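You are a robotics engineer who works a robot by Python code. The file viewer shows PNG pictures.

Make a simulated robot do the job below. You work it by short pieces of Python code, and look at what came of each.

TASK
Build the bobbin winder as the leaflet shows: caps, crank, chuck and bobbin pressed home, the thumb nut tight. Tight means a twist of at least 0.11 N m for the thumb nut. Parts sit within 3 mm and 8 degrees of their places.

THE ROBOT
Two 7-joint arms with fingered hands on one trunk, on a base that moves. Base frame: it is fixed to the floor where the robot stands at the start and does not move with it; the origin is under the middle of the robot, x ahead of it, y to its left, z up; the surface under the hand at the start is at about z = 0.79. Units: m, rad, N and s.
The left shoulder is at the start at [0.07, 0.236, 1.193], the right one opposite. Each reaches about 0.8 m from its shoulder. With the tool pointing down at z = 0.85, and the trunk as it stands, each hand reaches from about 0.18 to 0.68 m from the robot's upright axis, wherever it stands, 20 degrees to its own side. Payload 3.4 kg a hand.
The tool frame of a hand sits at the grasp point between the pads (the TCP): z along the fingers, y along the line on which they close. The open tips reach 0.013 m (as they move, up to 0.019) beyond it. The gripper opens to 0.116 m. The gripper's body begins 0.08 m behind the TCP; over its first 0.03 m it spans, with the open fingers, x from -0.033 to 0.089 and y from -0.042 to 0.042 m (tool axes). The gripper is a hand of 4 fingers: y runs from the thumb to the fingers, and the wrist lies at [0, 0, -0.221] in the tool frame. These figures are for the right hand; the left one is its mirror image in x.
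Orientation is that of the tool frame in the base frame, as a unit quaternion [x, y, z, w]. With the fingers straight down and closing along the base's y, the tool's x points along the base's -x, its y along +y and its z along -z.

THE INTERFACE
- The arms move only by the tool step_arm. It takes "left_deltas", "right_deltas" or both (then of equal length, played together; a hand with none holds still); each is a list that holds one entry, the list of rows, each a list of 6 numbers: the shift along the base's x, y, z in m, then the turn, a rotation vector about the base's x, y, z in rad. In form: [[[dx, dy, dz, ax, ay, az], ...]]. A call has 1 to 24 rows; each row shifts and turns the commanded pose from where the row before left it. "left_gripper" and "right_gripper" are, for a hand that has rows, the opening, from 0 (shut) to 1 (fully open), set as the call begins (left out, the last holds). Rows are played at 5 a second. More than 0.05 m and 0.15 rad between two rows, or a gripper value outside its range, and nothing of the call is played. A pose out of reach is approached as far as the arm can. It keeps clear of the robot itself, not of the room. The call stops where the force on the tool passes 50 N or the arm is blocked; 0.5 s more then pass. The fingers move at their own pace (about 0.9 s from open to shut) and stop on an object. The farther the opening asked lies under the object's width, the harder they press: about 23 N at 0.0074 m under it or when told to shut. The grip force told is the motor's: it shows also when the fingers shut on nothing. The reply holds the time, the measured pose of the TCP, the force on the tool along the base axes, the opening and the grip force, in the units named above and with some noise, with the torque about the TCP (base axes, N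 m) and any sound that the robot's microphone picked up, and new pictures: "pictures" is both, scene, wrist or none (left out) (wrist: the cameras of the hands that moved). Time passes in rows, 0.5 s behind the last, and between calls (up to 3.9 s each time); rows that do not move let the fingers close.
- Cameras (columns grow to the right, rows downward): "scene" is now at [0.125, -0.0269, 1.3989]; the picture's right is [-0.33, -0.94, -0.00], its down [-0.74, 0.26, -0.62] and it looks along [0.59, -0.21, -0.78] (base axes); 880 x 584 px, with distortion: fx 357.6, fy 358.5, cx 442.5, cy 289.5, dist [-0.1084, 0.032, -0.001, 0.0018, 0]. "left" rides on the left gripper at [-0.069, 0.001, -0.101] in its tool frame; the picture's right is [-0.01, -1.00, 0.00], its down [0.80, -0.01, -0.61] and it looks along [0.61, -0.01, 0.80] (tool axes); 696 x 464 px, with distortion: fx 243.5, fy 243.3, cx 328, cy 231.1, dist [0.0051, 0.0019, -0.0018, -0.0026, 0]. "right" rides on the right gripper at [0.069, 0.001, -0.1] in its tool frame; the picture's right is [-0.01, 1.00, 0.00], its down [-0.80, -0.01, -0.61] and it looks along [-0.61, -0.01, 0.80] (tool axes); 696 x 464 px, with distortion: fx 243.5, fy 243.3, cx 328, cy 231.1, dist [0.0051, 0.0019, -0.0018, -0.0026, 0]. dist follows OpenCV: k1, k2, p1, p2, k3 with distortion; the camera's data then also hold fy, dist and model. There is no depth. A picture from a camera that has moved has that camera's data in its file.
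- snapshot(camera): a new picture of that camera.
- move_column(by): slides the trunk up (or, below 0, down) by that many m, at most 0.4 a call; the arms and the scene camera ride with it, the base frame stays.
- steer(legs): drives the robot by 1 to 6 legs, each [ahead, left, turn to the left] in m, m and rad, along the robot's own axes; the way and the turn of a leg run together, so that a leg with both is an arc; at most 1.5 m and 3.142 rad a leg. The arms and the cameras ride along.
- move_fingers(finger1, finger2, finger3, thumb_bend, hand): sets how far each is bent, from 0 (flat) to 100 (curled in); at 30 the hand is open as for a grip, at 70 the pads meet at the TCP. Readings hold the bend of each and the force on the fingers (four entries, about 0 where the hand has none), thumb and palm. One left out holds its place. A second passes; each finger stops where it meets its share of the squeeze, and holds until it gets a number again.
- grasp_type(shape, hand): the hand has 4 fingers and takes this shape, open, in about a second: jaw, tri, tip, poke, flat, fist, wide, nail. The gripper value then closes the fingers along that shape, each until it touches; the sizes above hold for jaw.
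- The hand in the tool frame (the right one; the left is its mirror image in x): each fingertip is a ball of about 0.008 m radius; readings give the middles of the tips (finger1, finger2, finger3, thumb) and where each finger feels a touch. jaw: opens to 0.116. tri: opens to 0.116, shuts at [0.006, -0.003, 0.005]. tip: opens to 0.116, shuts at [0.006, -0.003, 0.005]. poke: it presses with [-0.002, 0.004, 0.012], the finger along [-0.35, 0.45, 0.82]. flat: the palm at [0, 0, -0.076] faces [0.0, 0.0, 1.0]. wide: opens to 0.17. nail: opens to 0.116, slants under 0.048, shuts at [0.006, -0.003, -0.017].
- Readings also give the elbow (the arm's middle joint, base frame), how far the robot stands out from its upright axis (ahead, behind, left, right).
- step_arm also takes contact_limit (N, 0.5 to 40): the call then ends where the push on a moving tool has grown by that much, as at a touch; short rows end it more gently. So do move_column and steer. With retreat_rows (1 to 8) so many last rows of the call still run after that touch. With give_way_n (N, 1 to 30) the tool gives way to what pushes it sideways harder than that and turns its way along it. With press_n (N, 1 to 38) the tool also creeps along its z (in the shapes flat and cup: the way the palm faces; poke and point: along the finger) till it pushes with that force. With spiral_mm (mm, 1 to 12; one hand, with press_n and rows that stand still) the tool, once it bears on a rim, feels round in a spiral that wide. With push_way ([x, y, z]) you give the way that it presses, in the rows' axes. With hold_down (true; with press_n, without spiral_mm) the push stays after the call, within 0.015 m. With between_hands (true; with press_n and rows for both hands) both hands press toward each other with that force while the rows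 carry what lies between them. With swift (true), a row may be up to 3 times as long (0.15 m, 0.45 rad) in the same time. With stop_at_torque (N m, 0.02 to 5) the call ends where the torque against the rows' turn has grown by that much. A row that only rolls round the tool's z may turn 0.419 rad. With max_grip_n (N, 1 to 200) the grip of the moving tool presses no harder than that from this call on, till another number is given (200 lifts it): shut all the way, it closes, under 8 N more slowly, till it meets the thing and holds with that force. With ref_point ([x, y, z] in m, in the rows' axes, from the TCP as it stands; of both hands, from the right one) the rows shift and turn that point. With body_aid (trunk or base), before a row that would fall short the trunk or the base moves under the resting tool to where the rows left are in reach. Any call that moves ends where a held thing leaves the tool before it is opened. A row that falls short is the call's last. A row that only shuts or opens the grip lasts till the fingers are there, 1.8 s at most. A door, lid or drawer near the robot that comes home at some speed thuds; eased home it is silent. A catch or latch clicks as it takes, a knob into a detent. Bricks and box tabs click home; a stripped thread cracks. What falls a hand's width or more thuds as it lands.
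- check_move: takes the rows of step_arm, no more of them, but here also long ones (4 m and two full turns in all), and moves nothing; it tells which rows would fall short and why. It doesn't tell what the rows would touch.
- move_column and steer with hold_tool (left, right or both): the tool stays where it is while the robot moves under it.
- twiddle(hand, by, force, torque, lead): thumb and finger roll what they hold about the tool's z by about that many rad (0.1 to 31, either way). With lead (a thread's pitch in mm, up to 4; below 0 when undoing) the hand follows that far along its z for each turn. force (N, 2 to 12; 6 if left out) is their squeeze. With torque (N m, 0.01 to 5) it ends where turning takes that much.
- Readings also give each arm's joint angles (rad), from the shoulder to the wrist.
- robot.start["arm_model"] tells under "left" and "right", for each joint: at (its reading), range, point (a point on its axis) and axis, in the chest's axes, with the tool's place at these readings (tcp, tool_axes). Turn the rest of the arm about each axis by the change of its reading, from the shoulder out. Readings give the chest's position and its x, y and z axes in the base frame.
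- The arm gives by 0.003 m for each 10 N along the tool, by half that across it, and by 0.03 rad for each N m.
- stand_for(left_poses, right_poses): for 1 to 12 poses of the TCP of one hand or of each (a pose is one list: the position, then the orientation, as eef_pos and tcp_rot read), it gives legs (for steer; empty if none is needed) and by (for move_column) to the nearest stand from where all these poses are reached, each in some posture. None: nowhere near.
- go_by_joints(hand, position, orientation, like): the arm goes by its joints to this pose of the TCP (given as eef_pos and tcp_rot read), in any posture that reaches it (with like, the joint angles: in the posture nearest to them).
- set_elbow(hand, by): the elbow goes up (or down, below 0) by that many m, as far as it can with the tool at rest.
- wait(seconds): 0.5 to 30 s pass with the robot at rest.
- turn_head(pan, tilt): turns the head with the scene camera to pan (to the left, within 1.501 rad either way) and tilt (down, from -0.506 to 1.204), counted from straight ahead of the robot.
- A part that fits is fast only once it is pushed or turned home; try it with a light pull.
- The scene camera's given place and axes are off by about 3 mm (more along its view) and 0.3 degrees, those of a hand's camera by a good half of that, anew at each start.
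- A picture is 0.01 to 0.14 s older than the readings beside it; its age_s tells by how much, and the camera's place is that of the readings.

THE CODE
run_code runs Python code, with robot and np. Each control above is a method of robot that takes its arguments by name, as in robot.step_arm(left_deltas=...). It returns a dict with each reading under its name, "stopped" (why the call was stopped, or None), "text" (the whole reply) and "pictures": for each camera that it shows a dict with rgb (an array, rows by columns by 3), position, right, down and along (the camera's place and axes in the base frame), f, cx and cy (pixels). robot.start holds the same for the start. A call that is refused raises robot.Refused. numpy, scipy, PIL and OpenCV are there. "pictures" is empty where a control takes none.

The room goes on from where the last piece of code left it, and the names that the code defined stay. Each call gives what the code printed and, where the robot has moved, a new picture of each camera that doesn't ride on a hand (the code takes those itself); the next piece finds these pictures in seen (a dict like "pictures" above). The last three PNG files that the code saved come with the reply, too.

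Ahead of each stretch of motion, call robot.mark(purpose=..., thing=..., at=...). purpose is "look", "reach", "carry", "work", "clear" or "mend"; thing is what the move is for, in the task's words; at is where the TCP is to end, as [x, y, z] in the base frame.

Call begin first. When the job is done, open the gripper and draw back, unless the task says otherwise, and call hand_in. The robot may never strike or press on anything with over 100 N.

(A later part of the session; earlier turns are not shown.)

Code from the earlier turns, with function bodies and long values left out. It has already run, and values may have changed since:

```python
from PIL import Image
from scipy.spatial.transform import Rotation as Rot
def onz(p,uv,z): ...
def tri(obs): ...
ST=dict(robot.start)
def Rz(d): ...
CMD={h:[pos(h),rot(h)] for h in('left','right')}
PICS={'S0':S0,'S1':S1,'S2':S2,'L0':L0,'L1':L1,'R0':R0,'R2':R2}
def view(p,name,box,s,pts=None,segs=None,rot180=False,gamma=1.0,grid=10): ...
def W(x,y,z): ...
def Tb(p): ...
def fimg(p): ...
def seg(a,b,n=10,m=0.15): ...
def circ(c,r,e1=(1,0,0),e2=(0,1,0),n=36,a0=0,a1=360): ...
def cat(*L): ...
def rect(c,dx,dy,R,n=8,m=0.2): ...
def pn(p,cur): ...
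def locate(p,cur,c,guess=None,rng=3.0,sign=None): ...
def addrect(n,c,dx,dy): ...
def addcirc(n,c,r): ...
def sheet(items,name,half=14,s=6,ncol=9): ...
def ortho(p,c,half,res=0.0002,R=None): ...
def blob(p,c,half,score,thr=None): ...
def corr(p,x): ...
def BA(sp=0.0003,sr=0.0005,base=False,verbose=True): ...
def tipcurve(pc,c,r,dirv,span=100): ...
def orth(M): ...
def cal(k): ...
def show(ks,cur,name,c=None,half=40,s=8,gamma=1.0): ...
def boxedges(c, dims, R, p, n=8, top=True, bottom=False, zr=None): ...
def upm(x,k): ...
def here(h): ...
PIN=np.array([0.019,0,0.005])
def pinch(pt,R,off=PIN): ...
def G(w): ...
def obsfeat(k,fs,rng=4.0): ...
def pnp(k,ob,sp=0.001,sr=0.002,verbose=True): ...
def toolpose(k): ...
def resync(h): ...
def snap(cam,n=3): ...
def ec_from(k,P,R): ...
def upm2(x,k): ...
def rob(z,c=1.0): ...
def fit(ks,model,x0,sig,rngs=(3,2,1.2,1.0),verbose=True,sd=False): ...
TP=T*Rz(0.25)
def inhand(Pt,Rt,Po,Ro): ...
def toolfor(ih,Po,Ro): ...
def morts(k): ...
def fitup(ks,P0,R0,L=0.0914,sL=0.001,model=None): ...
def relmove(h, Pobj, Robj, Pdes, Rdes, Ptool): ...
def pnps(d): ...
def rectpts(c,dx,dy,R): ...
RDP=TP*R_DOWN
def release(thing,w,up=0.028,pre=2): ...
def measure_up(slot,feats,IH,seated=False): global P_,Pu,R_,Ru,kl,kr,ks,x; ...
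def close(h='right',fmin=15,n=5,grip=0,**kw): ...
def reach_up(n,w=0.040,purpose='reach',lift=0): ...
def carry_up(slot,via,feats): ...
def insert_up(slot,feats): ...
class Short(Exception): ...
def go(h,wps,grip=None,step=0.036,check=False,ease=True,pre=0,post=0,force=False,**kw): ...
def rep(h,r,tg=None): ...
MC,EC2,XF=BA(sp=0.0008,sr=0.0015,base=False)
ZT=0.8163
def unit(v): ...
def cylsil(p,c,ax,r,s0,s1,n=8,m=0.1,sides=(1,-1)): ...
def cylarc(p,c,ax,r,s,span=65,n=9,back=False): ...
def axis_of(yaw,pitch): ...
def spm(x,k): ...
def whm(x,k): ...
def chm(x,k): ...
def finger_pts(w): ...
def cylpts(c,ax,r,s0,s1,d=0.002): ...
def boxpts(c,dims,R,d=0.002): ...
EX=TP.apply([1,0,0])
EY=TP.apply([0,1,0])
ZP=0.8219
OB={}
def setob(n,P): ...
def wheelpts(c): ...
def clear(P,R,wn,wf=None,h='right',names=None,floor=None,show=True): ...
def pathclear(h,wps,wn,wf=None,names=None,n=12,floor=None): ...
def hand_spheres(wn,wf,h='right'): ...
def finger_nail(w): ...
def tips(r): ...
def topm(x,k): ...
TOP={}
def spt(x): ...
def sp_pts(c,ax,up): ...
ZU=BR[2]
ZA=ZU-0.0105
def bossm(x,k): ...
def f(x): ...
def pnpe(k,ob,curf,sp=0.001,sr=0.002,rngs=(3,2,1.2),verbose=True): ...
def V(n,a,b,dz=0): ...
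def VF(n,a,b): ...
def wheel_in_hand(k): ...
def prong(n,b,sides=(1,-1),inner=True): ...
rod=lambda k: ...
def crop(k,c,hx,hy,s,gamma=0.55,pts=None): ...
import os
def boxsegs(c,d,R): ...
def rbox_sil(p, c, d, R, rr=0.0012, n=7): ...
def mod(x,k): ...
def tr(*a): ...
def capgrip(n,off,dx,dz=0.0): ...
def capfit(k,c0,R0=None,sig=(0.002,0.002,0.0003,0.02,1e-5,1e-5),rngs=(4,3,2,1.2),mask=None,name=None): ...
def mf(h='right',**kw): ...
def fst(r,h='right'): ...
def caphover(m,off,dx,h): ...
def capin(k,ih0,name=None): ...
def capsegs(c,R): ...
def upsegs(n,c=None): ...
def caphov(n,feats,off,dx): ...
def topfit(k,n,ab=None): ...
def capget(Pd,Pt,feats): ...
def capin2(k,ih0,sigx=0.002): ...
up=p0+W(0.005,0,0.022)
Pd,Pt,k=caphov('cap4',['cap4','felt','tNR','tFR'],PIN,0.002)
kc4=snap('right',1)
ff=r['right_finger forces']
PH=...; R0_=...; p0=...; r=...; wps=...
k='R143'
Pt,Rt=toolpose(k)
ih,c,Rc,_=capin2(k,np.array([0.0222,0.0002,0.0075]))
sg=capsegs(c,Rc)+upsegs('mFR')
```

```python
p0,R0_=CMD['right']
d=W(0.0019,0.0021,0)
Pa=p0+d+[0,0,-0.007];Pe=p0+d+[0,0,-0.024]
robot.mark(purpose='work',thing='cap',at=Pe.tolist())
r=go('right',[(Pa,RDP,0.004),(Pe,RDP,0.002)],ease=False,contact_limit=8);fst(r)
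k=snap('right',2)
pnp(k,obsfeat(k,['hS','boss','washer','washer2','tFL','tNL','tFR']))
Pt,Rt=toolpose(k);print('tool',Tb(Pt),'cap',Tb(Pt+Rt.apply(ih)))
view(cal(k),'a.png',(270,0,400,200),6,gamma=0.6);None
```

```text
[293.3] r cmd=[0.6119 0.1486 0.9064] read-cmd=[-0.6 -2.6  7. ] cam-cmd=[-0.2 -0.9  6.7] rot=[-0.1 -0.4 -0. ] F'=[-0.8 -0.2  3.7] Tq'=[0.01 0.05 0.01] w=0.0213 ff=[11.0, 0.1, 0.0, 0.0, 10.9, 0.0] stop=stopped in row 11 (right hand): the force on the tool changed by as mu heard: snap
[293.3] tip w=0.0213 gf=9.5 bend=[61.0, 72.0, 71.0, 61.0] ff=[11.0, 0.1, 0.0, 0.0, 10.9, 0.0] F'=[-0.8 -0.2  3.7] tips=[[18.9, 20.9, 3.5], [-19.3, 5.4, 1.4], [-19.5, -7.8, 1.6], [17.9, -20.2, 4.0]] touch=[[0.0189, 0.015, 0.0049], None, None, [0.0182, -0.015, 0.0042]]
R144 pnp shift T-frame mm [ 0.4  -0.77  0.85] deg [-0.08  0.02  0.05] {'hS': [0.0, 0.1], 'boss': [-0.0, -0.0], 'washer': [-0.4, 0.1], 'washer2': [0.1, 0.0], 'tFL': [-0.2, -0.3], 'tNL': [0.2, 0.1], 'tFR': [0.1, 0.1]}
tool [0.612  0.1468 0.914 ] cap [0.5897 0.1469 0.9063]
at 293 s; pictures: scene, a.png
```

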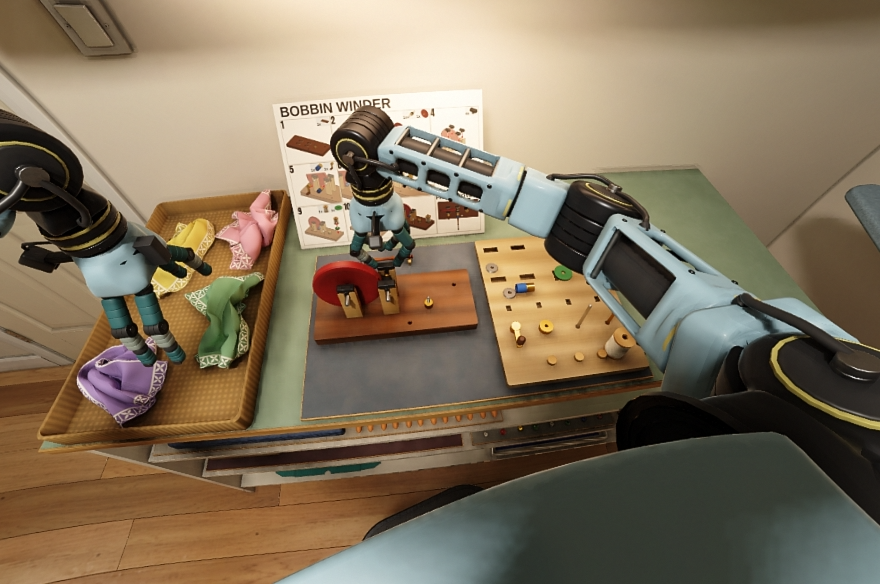

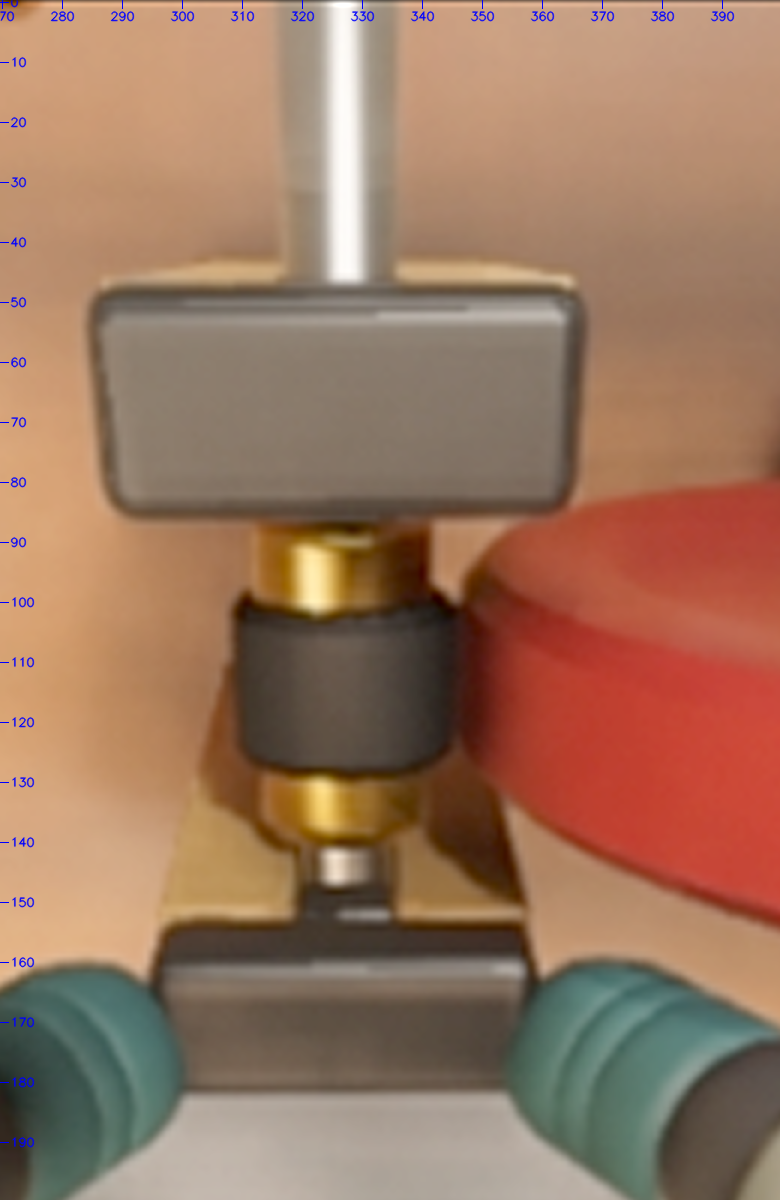

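```python
setob('cap4',boxpts(W(0.589,0.1468,ZU+0.0065),(0.012,0.03,0.009),TP));XF.pop('cap4',None)
RV=lambda ax,deg:Rot.from_rotvec(np.array(ax)*np.radians(deg))
RC=RV(EX,10)*Rz(90)*RDP;RCP=Rz(90)*RC
Pc=pinch(W(0.572,-0.118,0.8262),RC,PIN)
print('pick',clear(Pc,RC,0.033,0.033,floor=ZT),clear(Pc,RC,0.017,0.0,names=['disc1']),clear(Pc,RC,0.017,0.02,names=['disc1']))
for xx in(0.51,0.53):
    Pp=pinch(W(xx,0.1468,ZA),RCP,PIN);print('place',xx,clear(Pp,RCP,0.017,0.0,names=['wheel','mNR','mNL','cap1','cap2','cap3','cap4']),clear(Pp,RCP,0.034,0.034,names=['wheel','mNR','mNL','cap1','cap2','cap3','cap4']))
print(ST['right_joint angles'])
for j in robot.start['arm_model']['right']['joints'] if 'joints' in robot.start['arm_model']['right'] else []: print(j['range'])
```

```text
pick {'chuck': 7.0, 'disc1': 7.1, 'floor': 1.9} {'disc1': 4.5} {'disc1': 4.7}
place 0.51 {} {}
place 0.53 {'wheel': 12.8, 'mNR': 6.0, 'cap1': 7.3, 'cap2': 9.9} {'wheel': 12.6, 'mNR': 9.2, 'mNL': 11.3, 'cap1': 12.1, 'cap2': 6.5}
[1.162, 0.384, -1.127, 1.339, -2.016, 1.735, 2.697]
at 293 s; pictures: none, as the robot has not moved
```

```python
p0,R0_=CMD['right']
up=p0+W(0.005,0,0.022)
robot.mark(purpose='clear',thing='cap',at=up.tolist())
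r=go('right',[(p0+W(0.0005,0,0.004),R0_,0.004),(up,RDP,0.012)],grip=G(0.040),pre=2,ease=False)
PH=Pc+[0,0,0.022]
wps=[(W(0.612,0.07,0.945),Rz(12)*RDP,0.04),(PH+W(0.002,0.02,0.03),RC,0.04),(PH,RC,0.02)]
print(pathclear('right',wps,0.040,names=['wheel','pin','gpin','crank','stud','spool','cap1','cap2','cap3','cap4','mFR']))
robot.mark(purpose='reach',thing='chuck',at=PH.tolist())
r=go('right',wps,post=1,grip=G(0.034));fst(r)
k=snap('right',3);print(k)
Image.fromarray(PICS[k]['rgb']).resize((1392,928),Image.LANCZOS).save('b.png')
```

```text
[295.6] r cmd=[0.6165 0.1468 0.9353] read-cmd=[-1.8  0.6 -1.2] cam-cmd=[-1.  -1.  -0.9] rot=[-0.   0.1  0.1] F'=[-0.   0.3  0. ] Tq'=[0.   0.   0.02] w=0.0404 ff=[0.0, 0.0, 0.0, 0.1, 0.1, 0.0] stop=None
{'wheel': 12.7, 'cap4': 13.5}
[300.2] r cmd=[ 0.5719 -0.1002  0.8564] read-cmd=[-2.2  0.5  0.2] cam-cmd=[-0.8  0.1 -0. ] rot=[0.  0.2 0.1] F'=[ 0.7 -0.3 -0.3] Tq'=[-0.03  0.01 -0.03] w=0.0341 ff=[0.1, 0.1, 0.1, 0.0, 0.0, 0.0] stop=None
[300.2] tip w=0.0341 gf=0.0 bend=[58.0, 58.0, 59.0, 58.0] ff=[0.1, 0.1, 0.1, 0.0, 0.0, 0.0] F'=[ 0.7 -0.3 -0.3] tips=[[18.4, 25.8, 4.7], [-19.0, 25.2, 4.8], [-18.8, -24.2, 3.1], [18.5, -25.1, 4.4]] touch=None
R145
at 300 s; pictures: scene, b.png
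```

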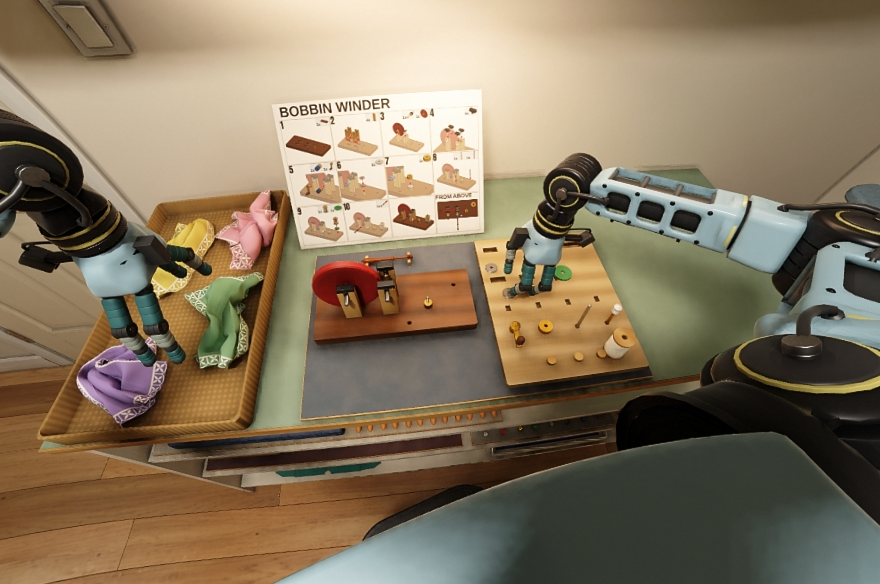

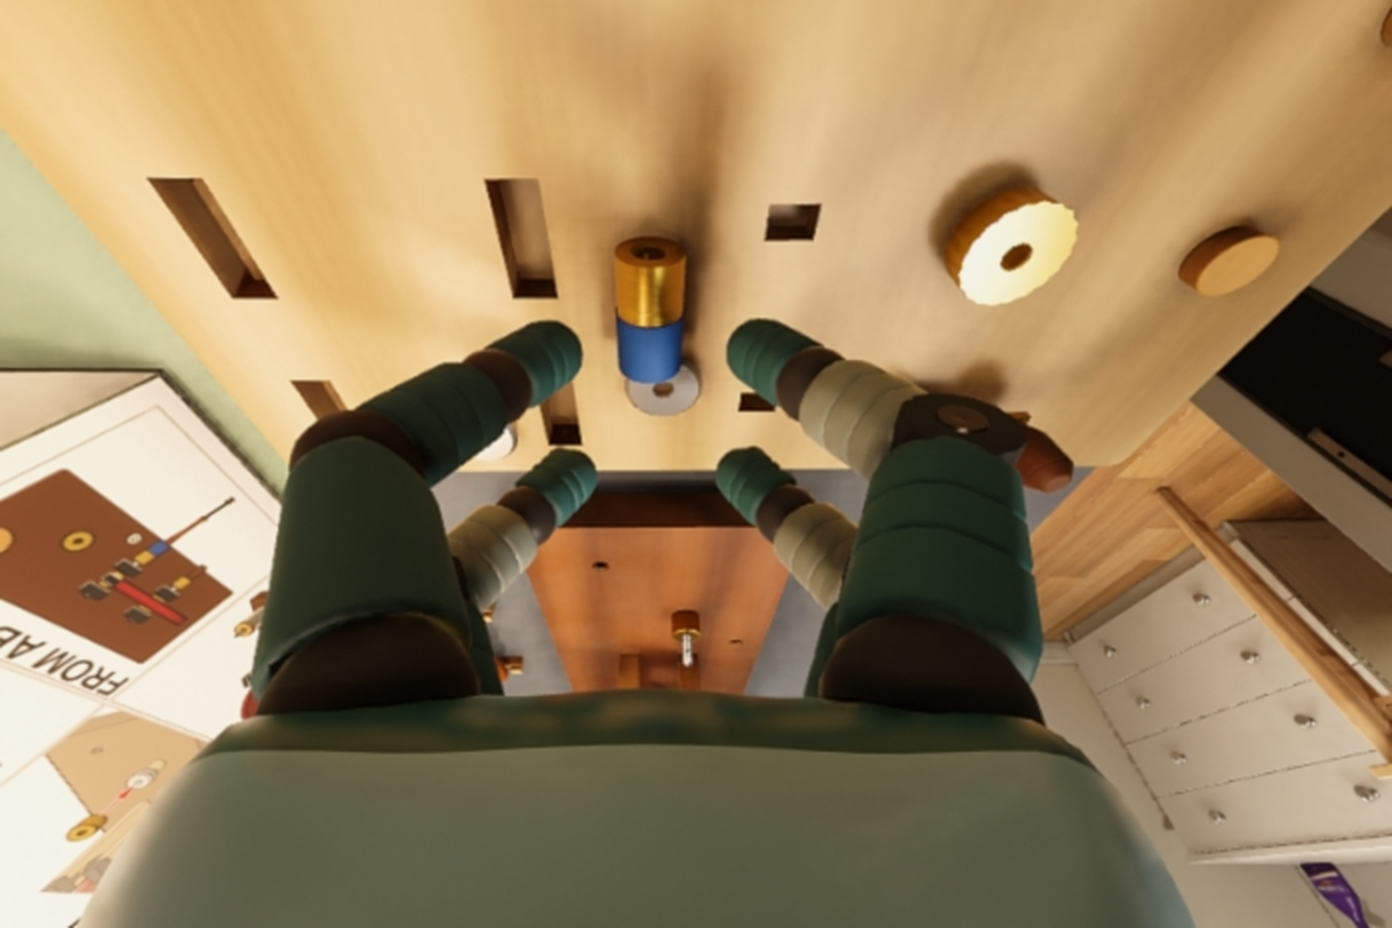

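```python
k='R145'
pnp(k,obsfeat(k,['tNR','tFR','nut','hS','boss']))
print('tool',Tb(toolpose(k)[0]))
pnp('R121',obsfeat('R121',['washer2','nut','tNR','tFR','hG']),verbose=False)
def chuckm(x,k_):
    p=cal(k_);c=W(x[0],x[1],x[2]);ax=Rz(np.degrees(x[3])).apply(EY)   # c: brass face centre, ax toward blue
    r_,L,Lb=x[4],x[5],x[6];sh=W(*x[7:10]) if k_!='R145' else 0;c=c+sh
    o=[cylsil(p,c,ax,r_,0.001,Lb,6),cylsil(p,c,ax,r_+0.0002,Lb,L-0.001 if k_=='R145' else L-0.008,6),cylarc(p,c,ax,r_,Lb,55)]
    if k_=='R145': o+=[cylarc(p,c,ax,r_-0.0003,0,55,back=True),cylarc(p,c,ax,r_,L,50)]
    else: o+=[cylarc(p,c,ax,r_,0,60)]
    return cat(*o)
x=fit(['R145','R121'],chuckm,[0.5722,-0.1312,0.8255,0,0.009,0.036,0.017,0,0,0],[0.002,0.002,0.001,0.05,0.001,0.002,0.002,0.0004,0.0004,0.0004],sd=True);print(x,np.degrees(x[3]))
CH=x.copy()
a=view(cal(k),None,(285,105,365,215),9,gamma=0.7,pts=chuckm(x,k)[0]);b=view(cal('R121'),None,(315,205,395,315),9,gamma=0.7,pts=chuckm(x,'R121')[0]);c=view(cal('R140'),None,(500,160,600,270),9,gamma=0.7)
Image.fromarray(np.hstack([a,b,c])).save('a.png')
a,_=ortho(cal(k),onz(cal(k),(60,280),0.8),0.01);
view(cal(k),'b.png',(0,225,130,345),10,gamma=0.9);None
```

```text
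R145 pnp shift T-frame mm [0.   0.55 0.04] deg [ 0.1  -0.1   0.24] {'tNR': [0.1, 0.1], 'tFR': [-0.1, 0.2], 'nut': [-0.1, -0.4], 'hS': [-0.1, -0.3], 'boss': [2.2, 1.8]}
tool [ 0.571  -0.0993  0.8566]
med res px 0.16 n 92 sd [0.15 0.23 0.45 8.58 0.08 0.31 0.2  0.36 0.24 0.35]
[ 0.572  -0.1308  0.8249 -0.027   0.0089  0.0343  0.0161  0.      0.0002  0.0001] -1.5469247122161438
at 300 s; pictures: b.png
```

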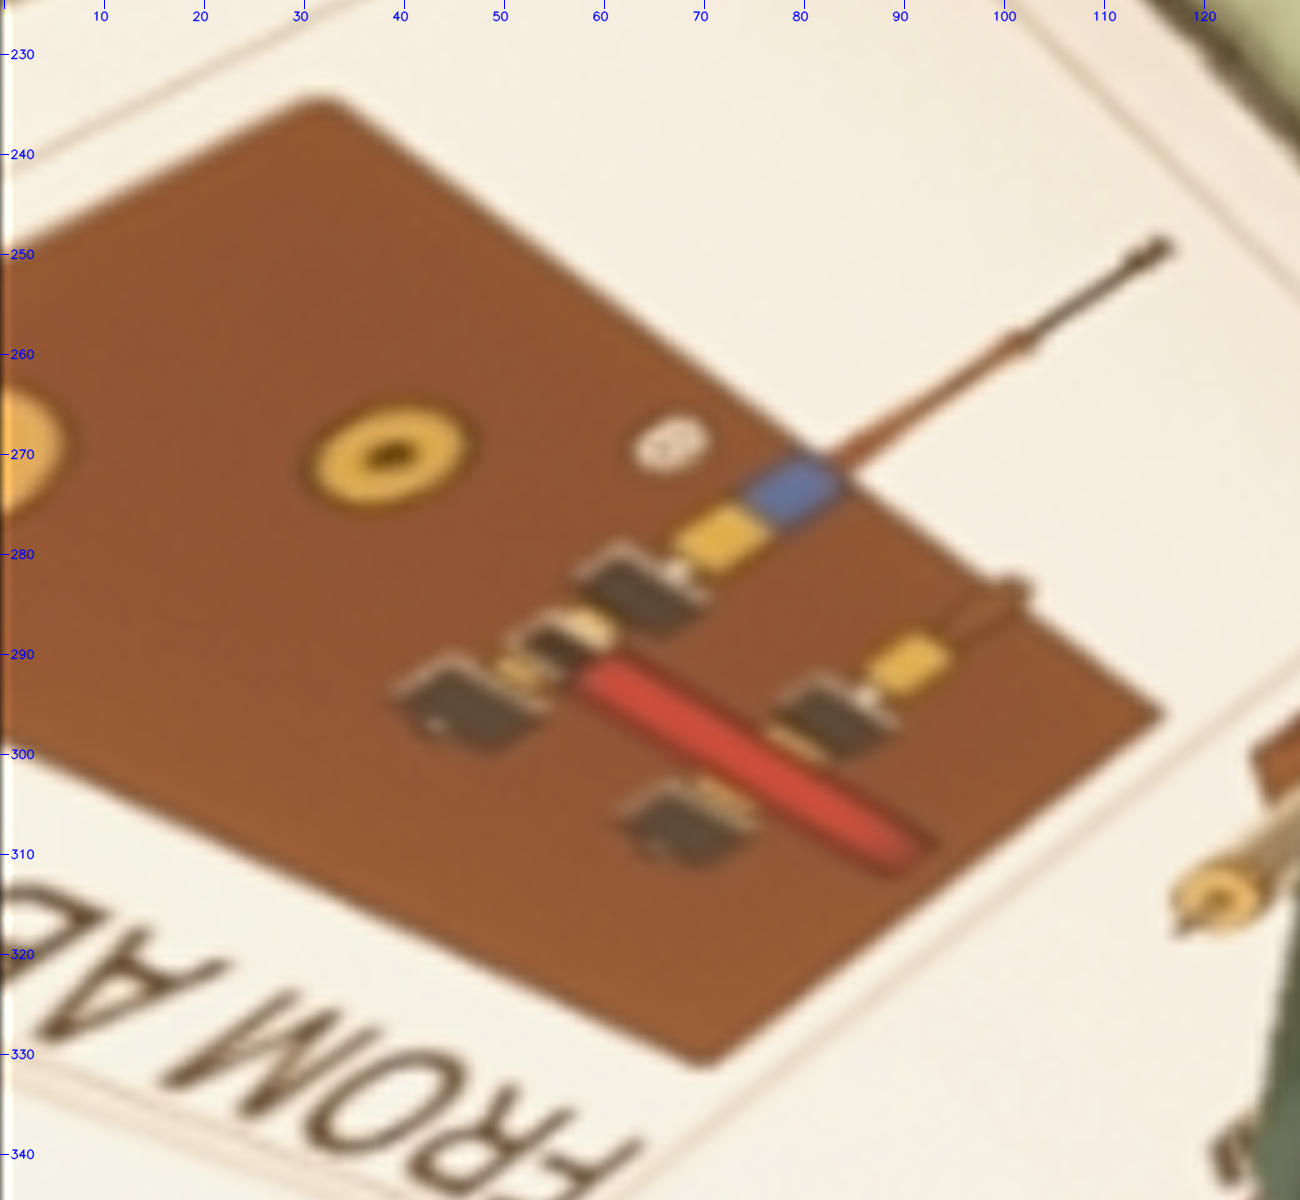

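```python
Pt,Rt=toolpose('R145')
yaw=np.degrees(CH[3]);RC2=Rz(yaw)*RC
cb=W(CH[0],CH[1],0.8253);axc=Rz(yaw).apply(EY)
Pd=pinch(cb+axc*0.013+[0,0,0.0008],RC2,PIN)
p0,R0_=CMD['right'];Pg=p0+(Pd-Pt);print(Tb(Pd-Pt))
robot.mark(purpose='reach',thing='chuck',at=Pg.tolist())
r=go('right',[(Pg+[0,0,0.009],RC2,0.006),(Pg,RC2,0.003)],grip=G(0.030),ease=False,contact_limit=2.5);fst(r)
k=snap('right',1);pnp(k,obsfeat(k,['tNR','tFR','nut','hS']));Pt2=toolpose(k)[0];print('tool',Tb(Pt2),'want',Tb(Pd))
if Pt2[2]<Pd[2]+0.0015:
    ok=close(fmin=15,n=6);fst(ST)
kch=snap('right',2);view(cal(kch),'b.png',(230,100,430,280),6,gamma=0.7);None
```

```text
[ 0.0017 -0.0007 -0.0223]
[302.0] r cmd=[ 0.5736 -0.1008  0.8341] read-cmd=[-1.9  1.9 -0.6] cam-cmd=[-0.2  1.5  1. ] rot=[ 0.  -0.1  0.2] F'=[-0.1  0.4  0.2] Tq'=[-0.01 -0.02 -0.01] w=0.0298 ff=[0.0, 0.0, 0.0, 0.0, 0.1, 0.0] stop=None
[302.0] tip w=0.0298 gf=0.1 bend=[60.0, 60.0, 60.0, 60.0] ff=[0.0, 0.0, 0.0, 0.0, 0.1, 0.0] F'=[-0.1  0.4  0.2] tips=[[19.1, 22.0, 3.9], [-19.3, 23.3, 3.7], [-18.8, -23.2, 5.3], [18.4, -23.1, 4.6]] touch=None
R146 pnp shift T-frame mm [-0.17 -0.13 -0.65] deg [ 0.03 -0.13  0.23] {'tNR': [0.1, 0.0], 'tFR': [0.0, 0.4], 'nut': [-0.0, -0.6], 'hS': [-0.2, 0.1]}
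tool [ 0.5731 -0.0994  0.8345] want [ 0.5727 -0.1     0.8343]
[304.2] r cmd=[ 0.5736 -0.1008  0.8341] read-cmd=[-2.1  1.9 -0.6] cam-cmd=[-0.3  1.5  0.8] rot=[-0.  -0.   0.2] F'=[ 0.2 -0.3 -0.8] Tq'=[-0.01  0.04  0.  ] w=0.0093 ff=[20.3, 0.0, 0.0, 0.1, 19.9, 0.0] stop=None
[304.2] tip w=0.0093 gf=22.8 bend=[66.0, 71.0, 72.0, 66.0] ff=[20.3, 0.0, 0.0, 0.1, 19.9, 0.0] F'=[ 0.2 -0.3 -0.8] tips=[[18.7, 13.4, 3.4], [-19.0, 5.2, 3.8], [-18.5, -4.3, 3.3], [18.1, -12.4, 2.9]] touch=[[0.0179, 0.0092, 0.0035], None, None, [0.0181, -0.0069, 0.004]]
at 304 s; pictures: scene, b.png
```

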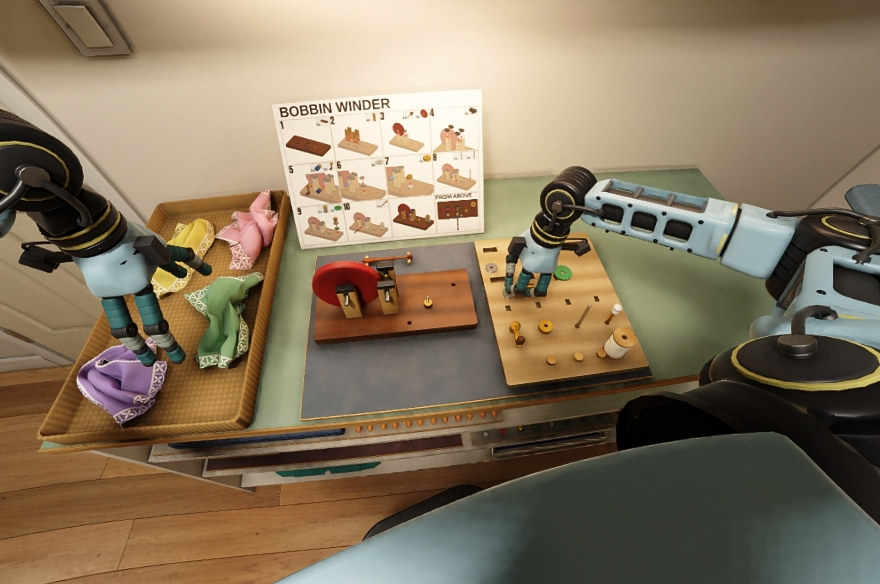

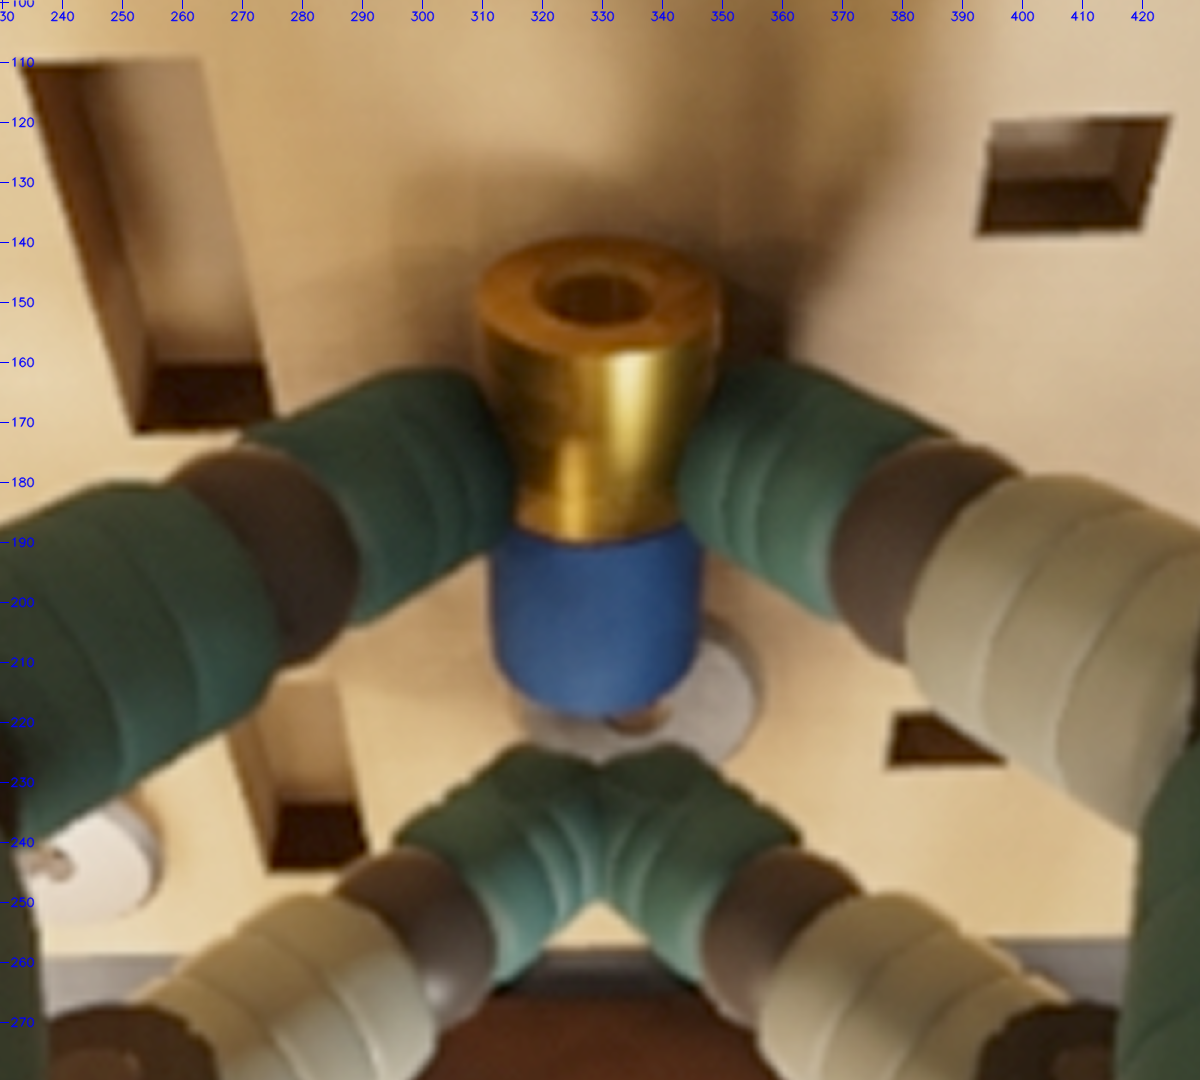

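```python
def chuckfit(k,f0,ax0,name=None,sig=(0.0015,0.0015,0.0015,0.06,0.06),box=(285,115,375,235)):
    # f0: brass face centre in tool frame, ax0: axis toward blue in tool frame
    Pt,Rt=toolpose(k);p=cal(k)
    def pose(x):
        a=Rot.from_rotvec([0,x[3],x[4]]).apply(ax0);return np.array(f0)+x[:3],a
    def m(x,k_):
        f,a=pose(x);c=Pt+Rt.apply(f);ax=Rt.apply(a)
        return cat(cylsil(p,c,ax,0.009,0.0005,0.005,3),cylsil(p,c,ax,0.0091,0.022,0.033,6),cylarc(p,c,ax,0.009,0.0161,40),cylarc(p,c,ax,0.0087,0,70,11,back=True),cylarc(p,c,ax,0.009,0.0343,55),cylarc(p,c,ax,0.0088,0,50))
    x=fit([k],m,np.zeros(5),sig,sd=True);f,a=pose(x)
    if name: view(p,name,box,9,gamma=0.7,pts=m(x,k)[0])
    print('face',(f*1000).round(1),'axis',a.round(3))
    return f,a
pnp(kch,obsfeat(kch,['tNR','tFR','nut','hS']));Pt,Rt=toolpose(kch)
f0,a0=Rt.inv().apply(cb-Pt),Rt.inv().apply(axc);print((f0*1000).round(1),a0.round(3))
f1,a1=chuckfit(kch,f0,a0,'a.png')
p0,R0_=CMD['right']
RCP=Rz(90)*RC
robot.mark(purpose='carry',thing='chuck',at=pinch(W(0.508,0.1468,ZA),RCP,PIN).tolist())
r=go('right',[(p0+[0,0,0.016],R0_,0.005)],ease=False);fst(r)
k=snap('right',2);f2,a2=chuckfit(k,f1,a1,'b.png')
```

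```text
R147 pnp shift T-frame mm [-0.23  0.   -0.54] deg [ 0.02 -0.14  0.22] {'tNR': [0.1, 0.1], 'tFR': [-0.0, 0.3], 'nut': [-0.0, -0.9], 'hS': [-0.2, 0.0]}
[32.6  0.5  3.5] [-0.985 -0.007  0.174]
med res px 0.23 n 55 sd [0.22 0.14 0.54 8.93 7.43]
face [32.6  1.3  3.6] axis [-0.983 -0.014  0.183]
[305.4] r cmd=[ 0.5736 -0.1008  0.8501] read-cmd=[ 0.6  0.2 -0.9] cam-cmd=[ 0.   1.  -0.5] rot=[ 0.  -0.1  0.2] F'=[0.1 0.3 0. ] Tq'=[0.02 0.02 0.01] w=0.0093 ff=[20.2, 0.1, 0.0, 0.0, 19.7, 0.0] stop=None
[305.4] tip w=0.0093 gf=22.7 bend=[66.0, 71.0, 72.0, 66.0] ff=[20.2, 0.1, 0.0, 0.0, 19.7, 0.0] F'=[0.1 0.3 0. ] tips=[[18.7, 13.4, 3.4], [-19.0, 5.2, 3.8], [-18.5, -4.3, 3.3], [18.1, -12.4, 2.9]] touch=[[0.0175, 0.0104, 0.004], None, None, [0.0179, -0.007, 0.0043]]
med res px 0.22 n 56 sd [0.2  0.16 0.52 8.86 7.78]
face [32.4  1.3  4.3] axis [-0.984 -0.015  0.177]
at 305 s; pictures: scene, a.png, b.png
```

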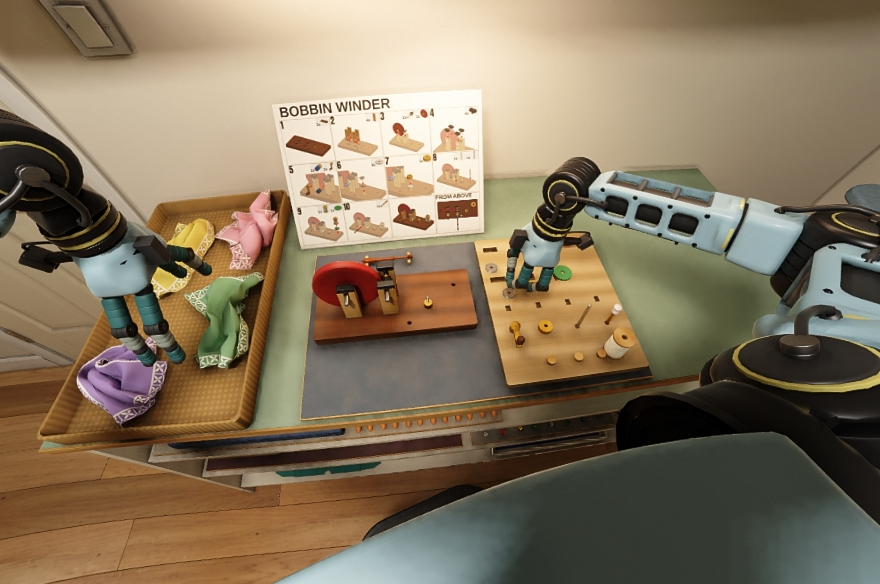

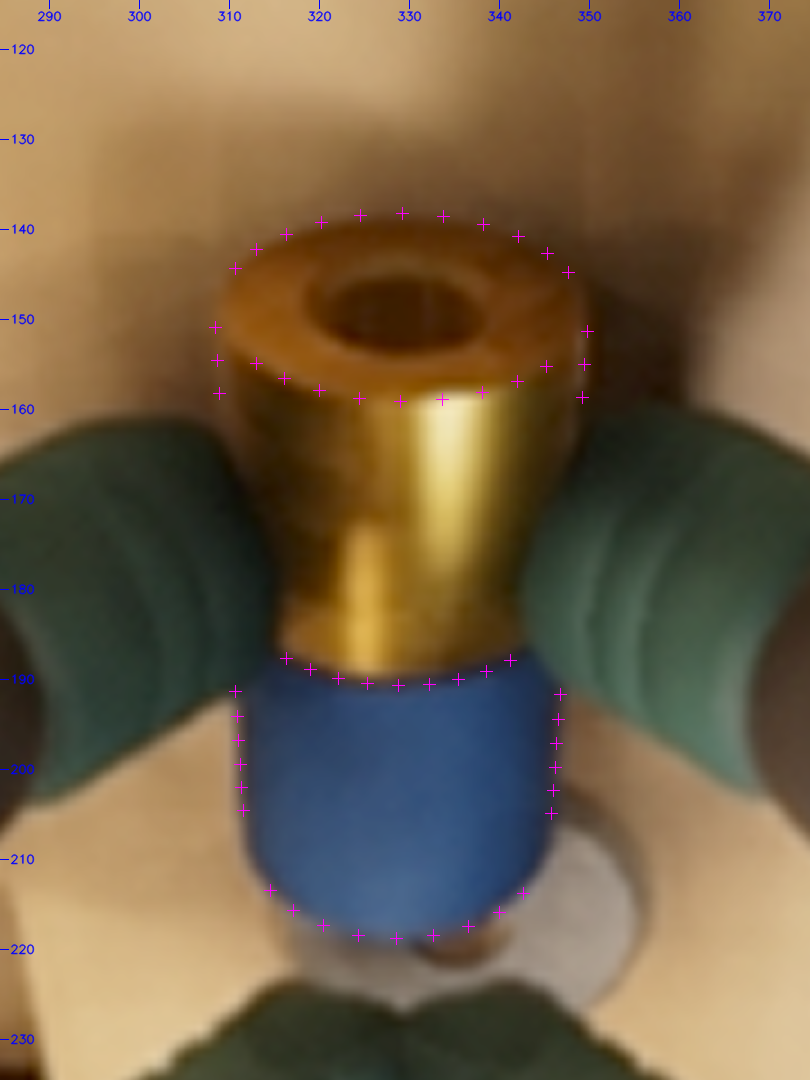

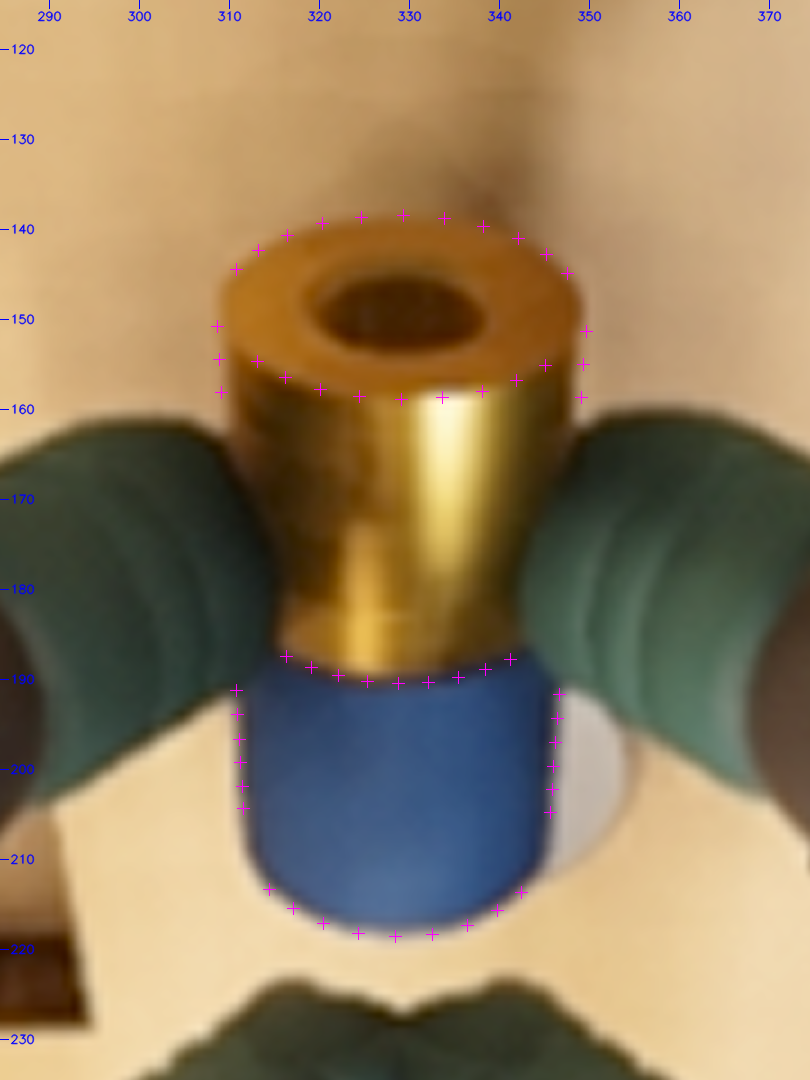

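```python
def alignR(R,a_tool,a_world):
    v=R.apply(a_tool);c=np.cross(v,a_world);s=np.linalg.norm(c)
    return (Rot.from_rotvec(c/s*np.arcsin(min(1,s))) if s>1e-9 else Rot.identity())*R
FCH=(f1+f2)/2*[1,1,0]+[0,0,0.0037];ACH=unit((a1+a2)/2)
AXR=TP.apply([1,0,0])
RCP=alignR(Rz(90)*RC,ACH,-AXR)
Pf=W(0.521,0.1466,ZA);PH=Pf-RCP.apply(FCH)
OB.pop('chuck',None)
p0,R0_=CMD['right']
wps=[(W(0.560,-0.07,0.895),Rz(15)*R0_,0.03),(PH+W(-0.010,-0.035,0.006),RCP,0.036),(PH,RCP,0.015)]
print(pathclear('right',wps,0.017,0.0,names=['wheel','mNR','mNL','spin','stud','crank','pin','cap1','cap2']))
robot.mark(purpose='carry',thing='chuck',at=PH.tolist())
r=go('right',wps,post=1);fst(r);print(r['right_joint angles'])
kr=snap('right');kl=snap('left');ks=snap('scene');print(kr,kl,ks)
Image.fromarray(PICS[kr]['rgb']).resize((1392,928),Image.LANCZOS).save('b.png')
Image.fromarray(np.hstack([view(cal(kl),None,(325,265,415,355),9),view(cal(ks),None,(340,255,430,345),9)])).save('c.png')
```

```text
{}
[308.9] r cmd=[0.4897 0.1473 0.8984] read-cmd=[ -7.6 -45.    6.1] cam-cmd=[ -6.5 -43.8   7.1] rot=[-0.1  0.2 -4.2] F'=[-0.2 -0.  -0.3] Tq'=[0.   0.   0.01] w=0.0002 ff=[0.1, 0.1, 0.1, 0.0, 0.0, 0.1] stop=stopped in row 16 (right hand): the held thing left the tool; the comm heard: thud
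[308.9] tip w=0.0002 gf=0.7 bend=[70.0, 70.0, 70.0, 70.0] ff=[0.1, 0.1, 0.1, 0.0, 0.0, 0.1] F'=[-0.2 -0.  -0.3] tips=[[18.1, 8.3, 4.7], [-19.0, 7.1, 6.5], [-18.5, -5.6, 5.8], [17.7, -7.8, 3.9]] touch=None
[1.087, 0.66, -1.216, 1.848, -1.74, 1.731, -0.093]
R149 L150 S151
at 309 s; pictures: scene, b.png, c.png
```

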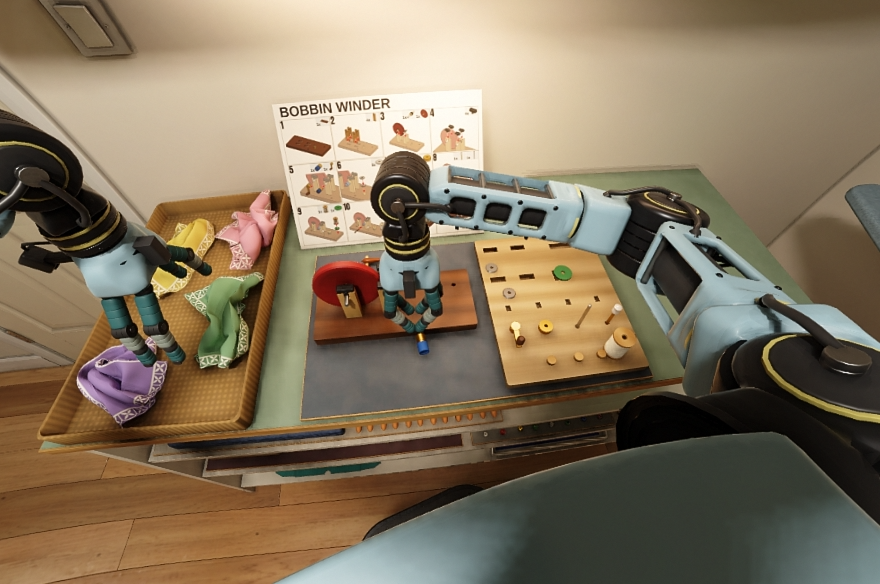

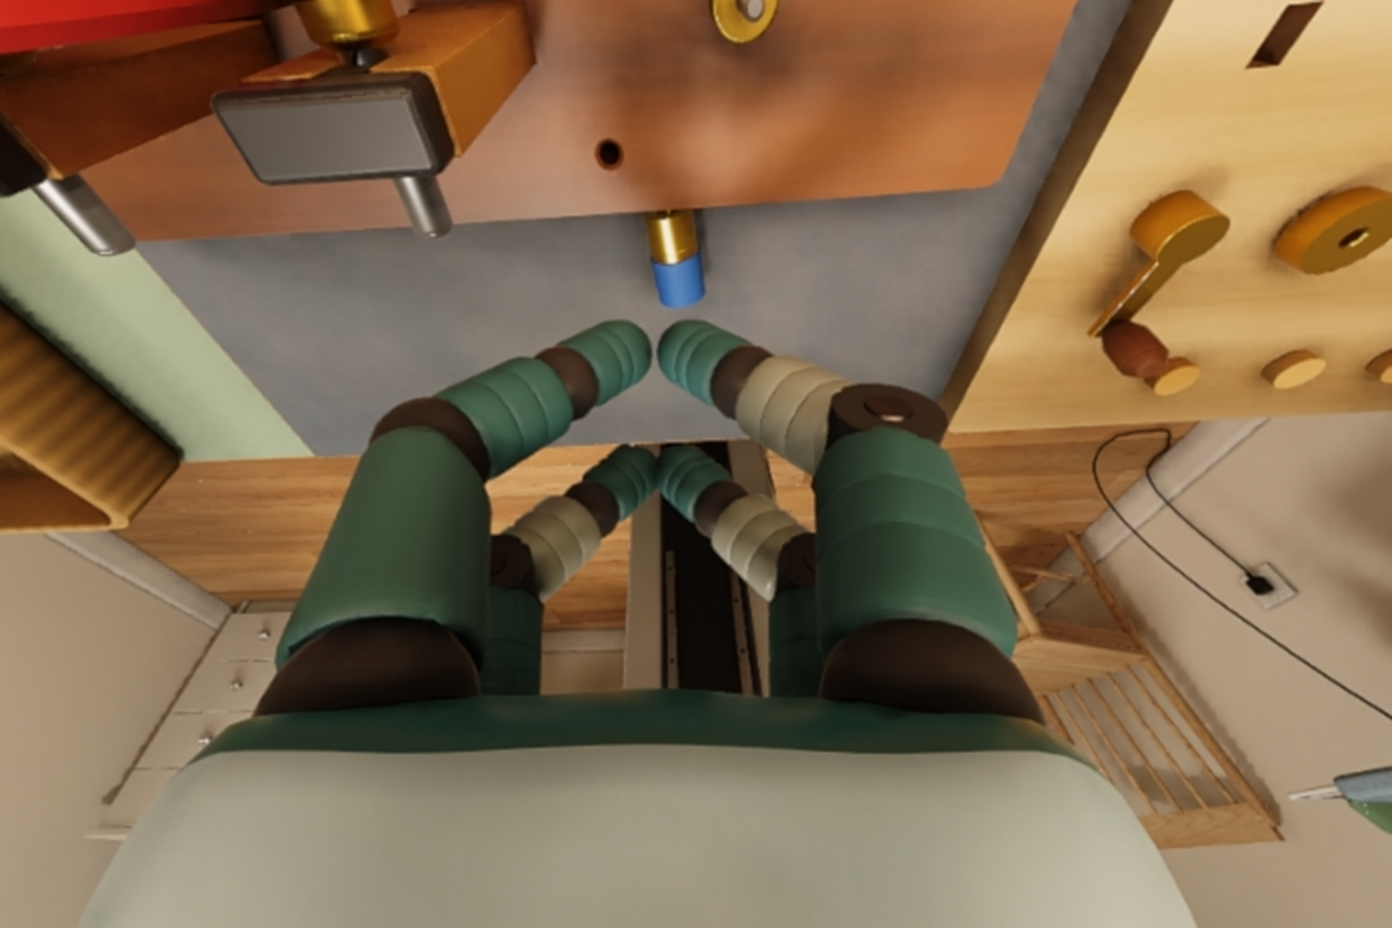

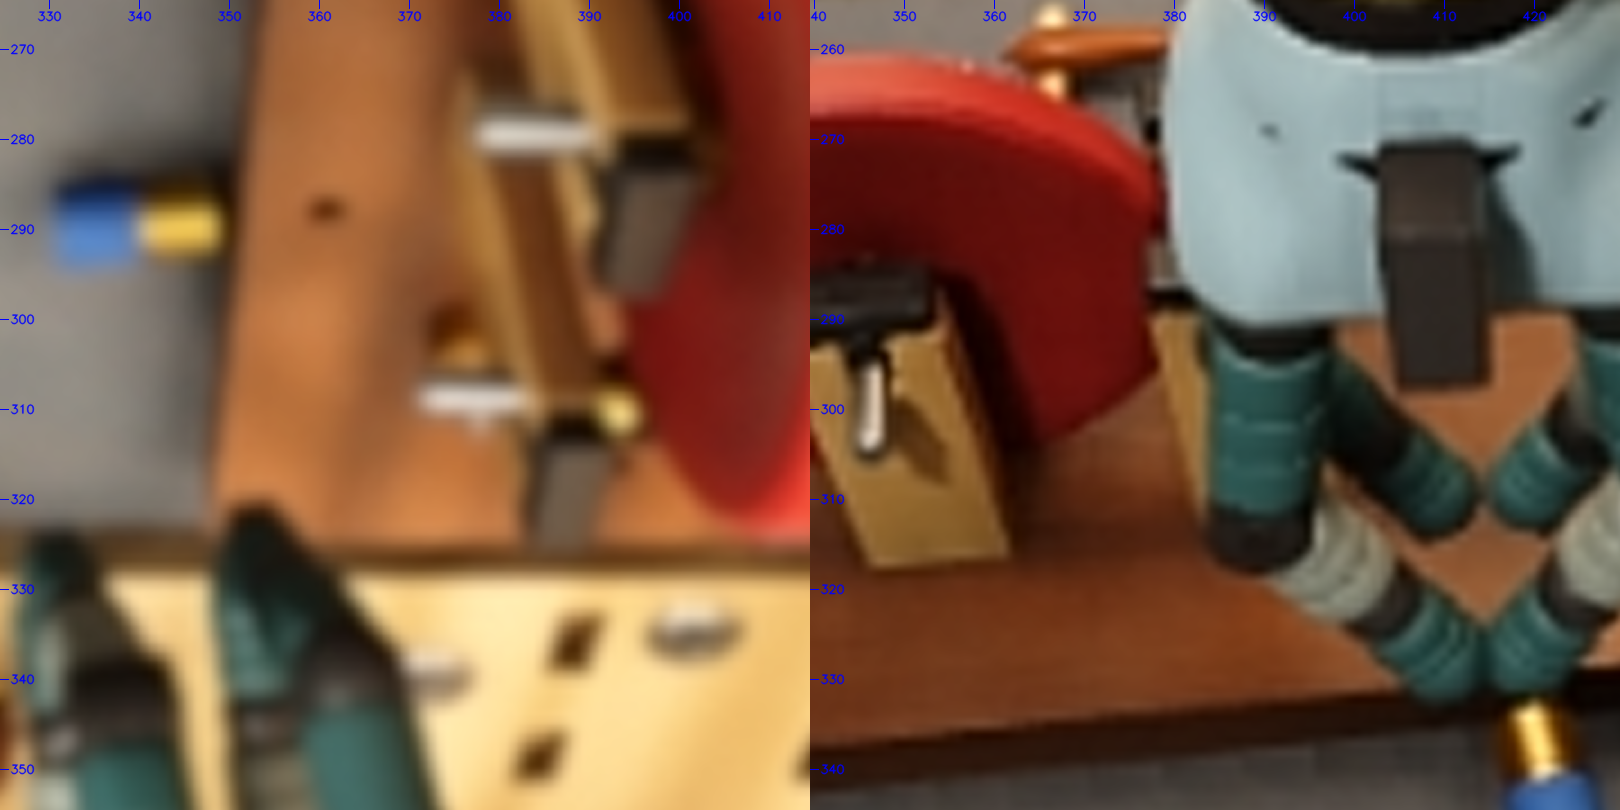

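```python
k='R149'
pnp(k,obsfeat(k,['hG','nut']));print('tool',Tb(toolpose(k)[0]))
pnps({'S151':['hS','washer','washer2','nut','tNL','tFL'],'L150':['hG','washer2','tNL']})
X,res=tri([(cal(k),(338.2,130.3)),(cal('L150'),(339.5,290)),]);print(Tb(X),res)
print(Tb(onz(cal(k),(338.2,130.3),0.808)),Tb(onz(cal(k),(340.8,153),0.808)))
def chm(x,k_):
    p=cal(k_);c=W(x[0],x[1],x[2]);ax=Rz(np.degrees(x[3])).apply(-EX)
    if k_[0]=='R': return cat(cylsil(p,c,ax,0.009,0.004,0.016,5),cylsil(p,c,ax,0.0091,0.017,0.033,6),cylarc(p,c,ax,0.009,0.0161,50),cylarc(p,c,ax,0.009,0.0343,50))
    if k_[0]=='S': return cat(cylsil(p,c,ax,0.009,0.004,0.033,8),cylarc(p,c,ax,0.009,0.0161,50))
    return cat(cylsil(p,c,ax,0.009,0.018,0.033,4),cylarc(p,c,ax,0.009,0.0161,50),cylarc(p,c,ax,0.009,0.0343,50))
x=fit([k,'S151','L150'],chm,[0.490,0.093,0.799,0.03],[0.004,0.004,0.003,0.15],rngs=(5,4,3,2,1.2),sd=True);print(x,np.degrees(x[3]))
Image.fromarray(np.hstack([view(cal(k),None,(305,85,375,175),9,gamma=0.7,pts=chm(x,k)[0]),view(cal('S151'),None,(400,315,445,360),18,pts=chm(x,'S')[0] if False else chm(x,'S151')[0]),view(cal('L150'),None,(320,265,365,310),18,pts=chm(x,'L150')[0])])).save('a.png')
print('plate edge',[Tb(onz(cal(k),uv,ZP)) for uv in((250,110.2),(400,99.8))])
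CH2=x
```

```text
R149 pnp shift T-frame mm [ 0.01 -0.17 -0.23] deg [ 0.06 -0.01  0.19] {'hG': [-0.0, 0.2], 'nut': [0.0, -0.3]}
tool [0.4832 0.1031 0.9053]
[0.4818 0.0949 0.8115] [array([-0., -0.]), array([-0.,  0.])]
[0.4801 0.0949 0.808 ] [0.4606 0.0933 0.808 ]
med res px 0.34 n 54 sd [ 0.38  0.57  0.66 28.37]
[ 0.4875  0.0929  0.7977 -0.0431] -2.4679904956762284
plate edge [array([0.5039, 0.1541, 0.8219]), array([0.5048, 0.0539, 0.8219])]
at 309 s; pictures: none, as the robot has not moved
```

View a.png

```text
The path a.png is not an absolute path, it should start with `/`. Maybe you meant /a.png?
```

```python
Image.fromarray(np.hstack([view(cal(k),None,(305,85,375,175),9,gamma=0.7,pts=chm(x,k)[0]),view(cal('S151'),None,(400,315,445,360),18,pts=chm(x,'S151')[0]),view(cal('L150'),None,(320,265,365,310),18,pts=chm(x,'L150')[0])])).resize((1900,684)).save('c.png')
print(os.getcwd())
```

```text
/workdir/runs/start0
at 309 s; pictures: c.png
```

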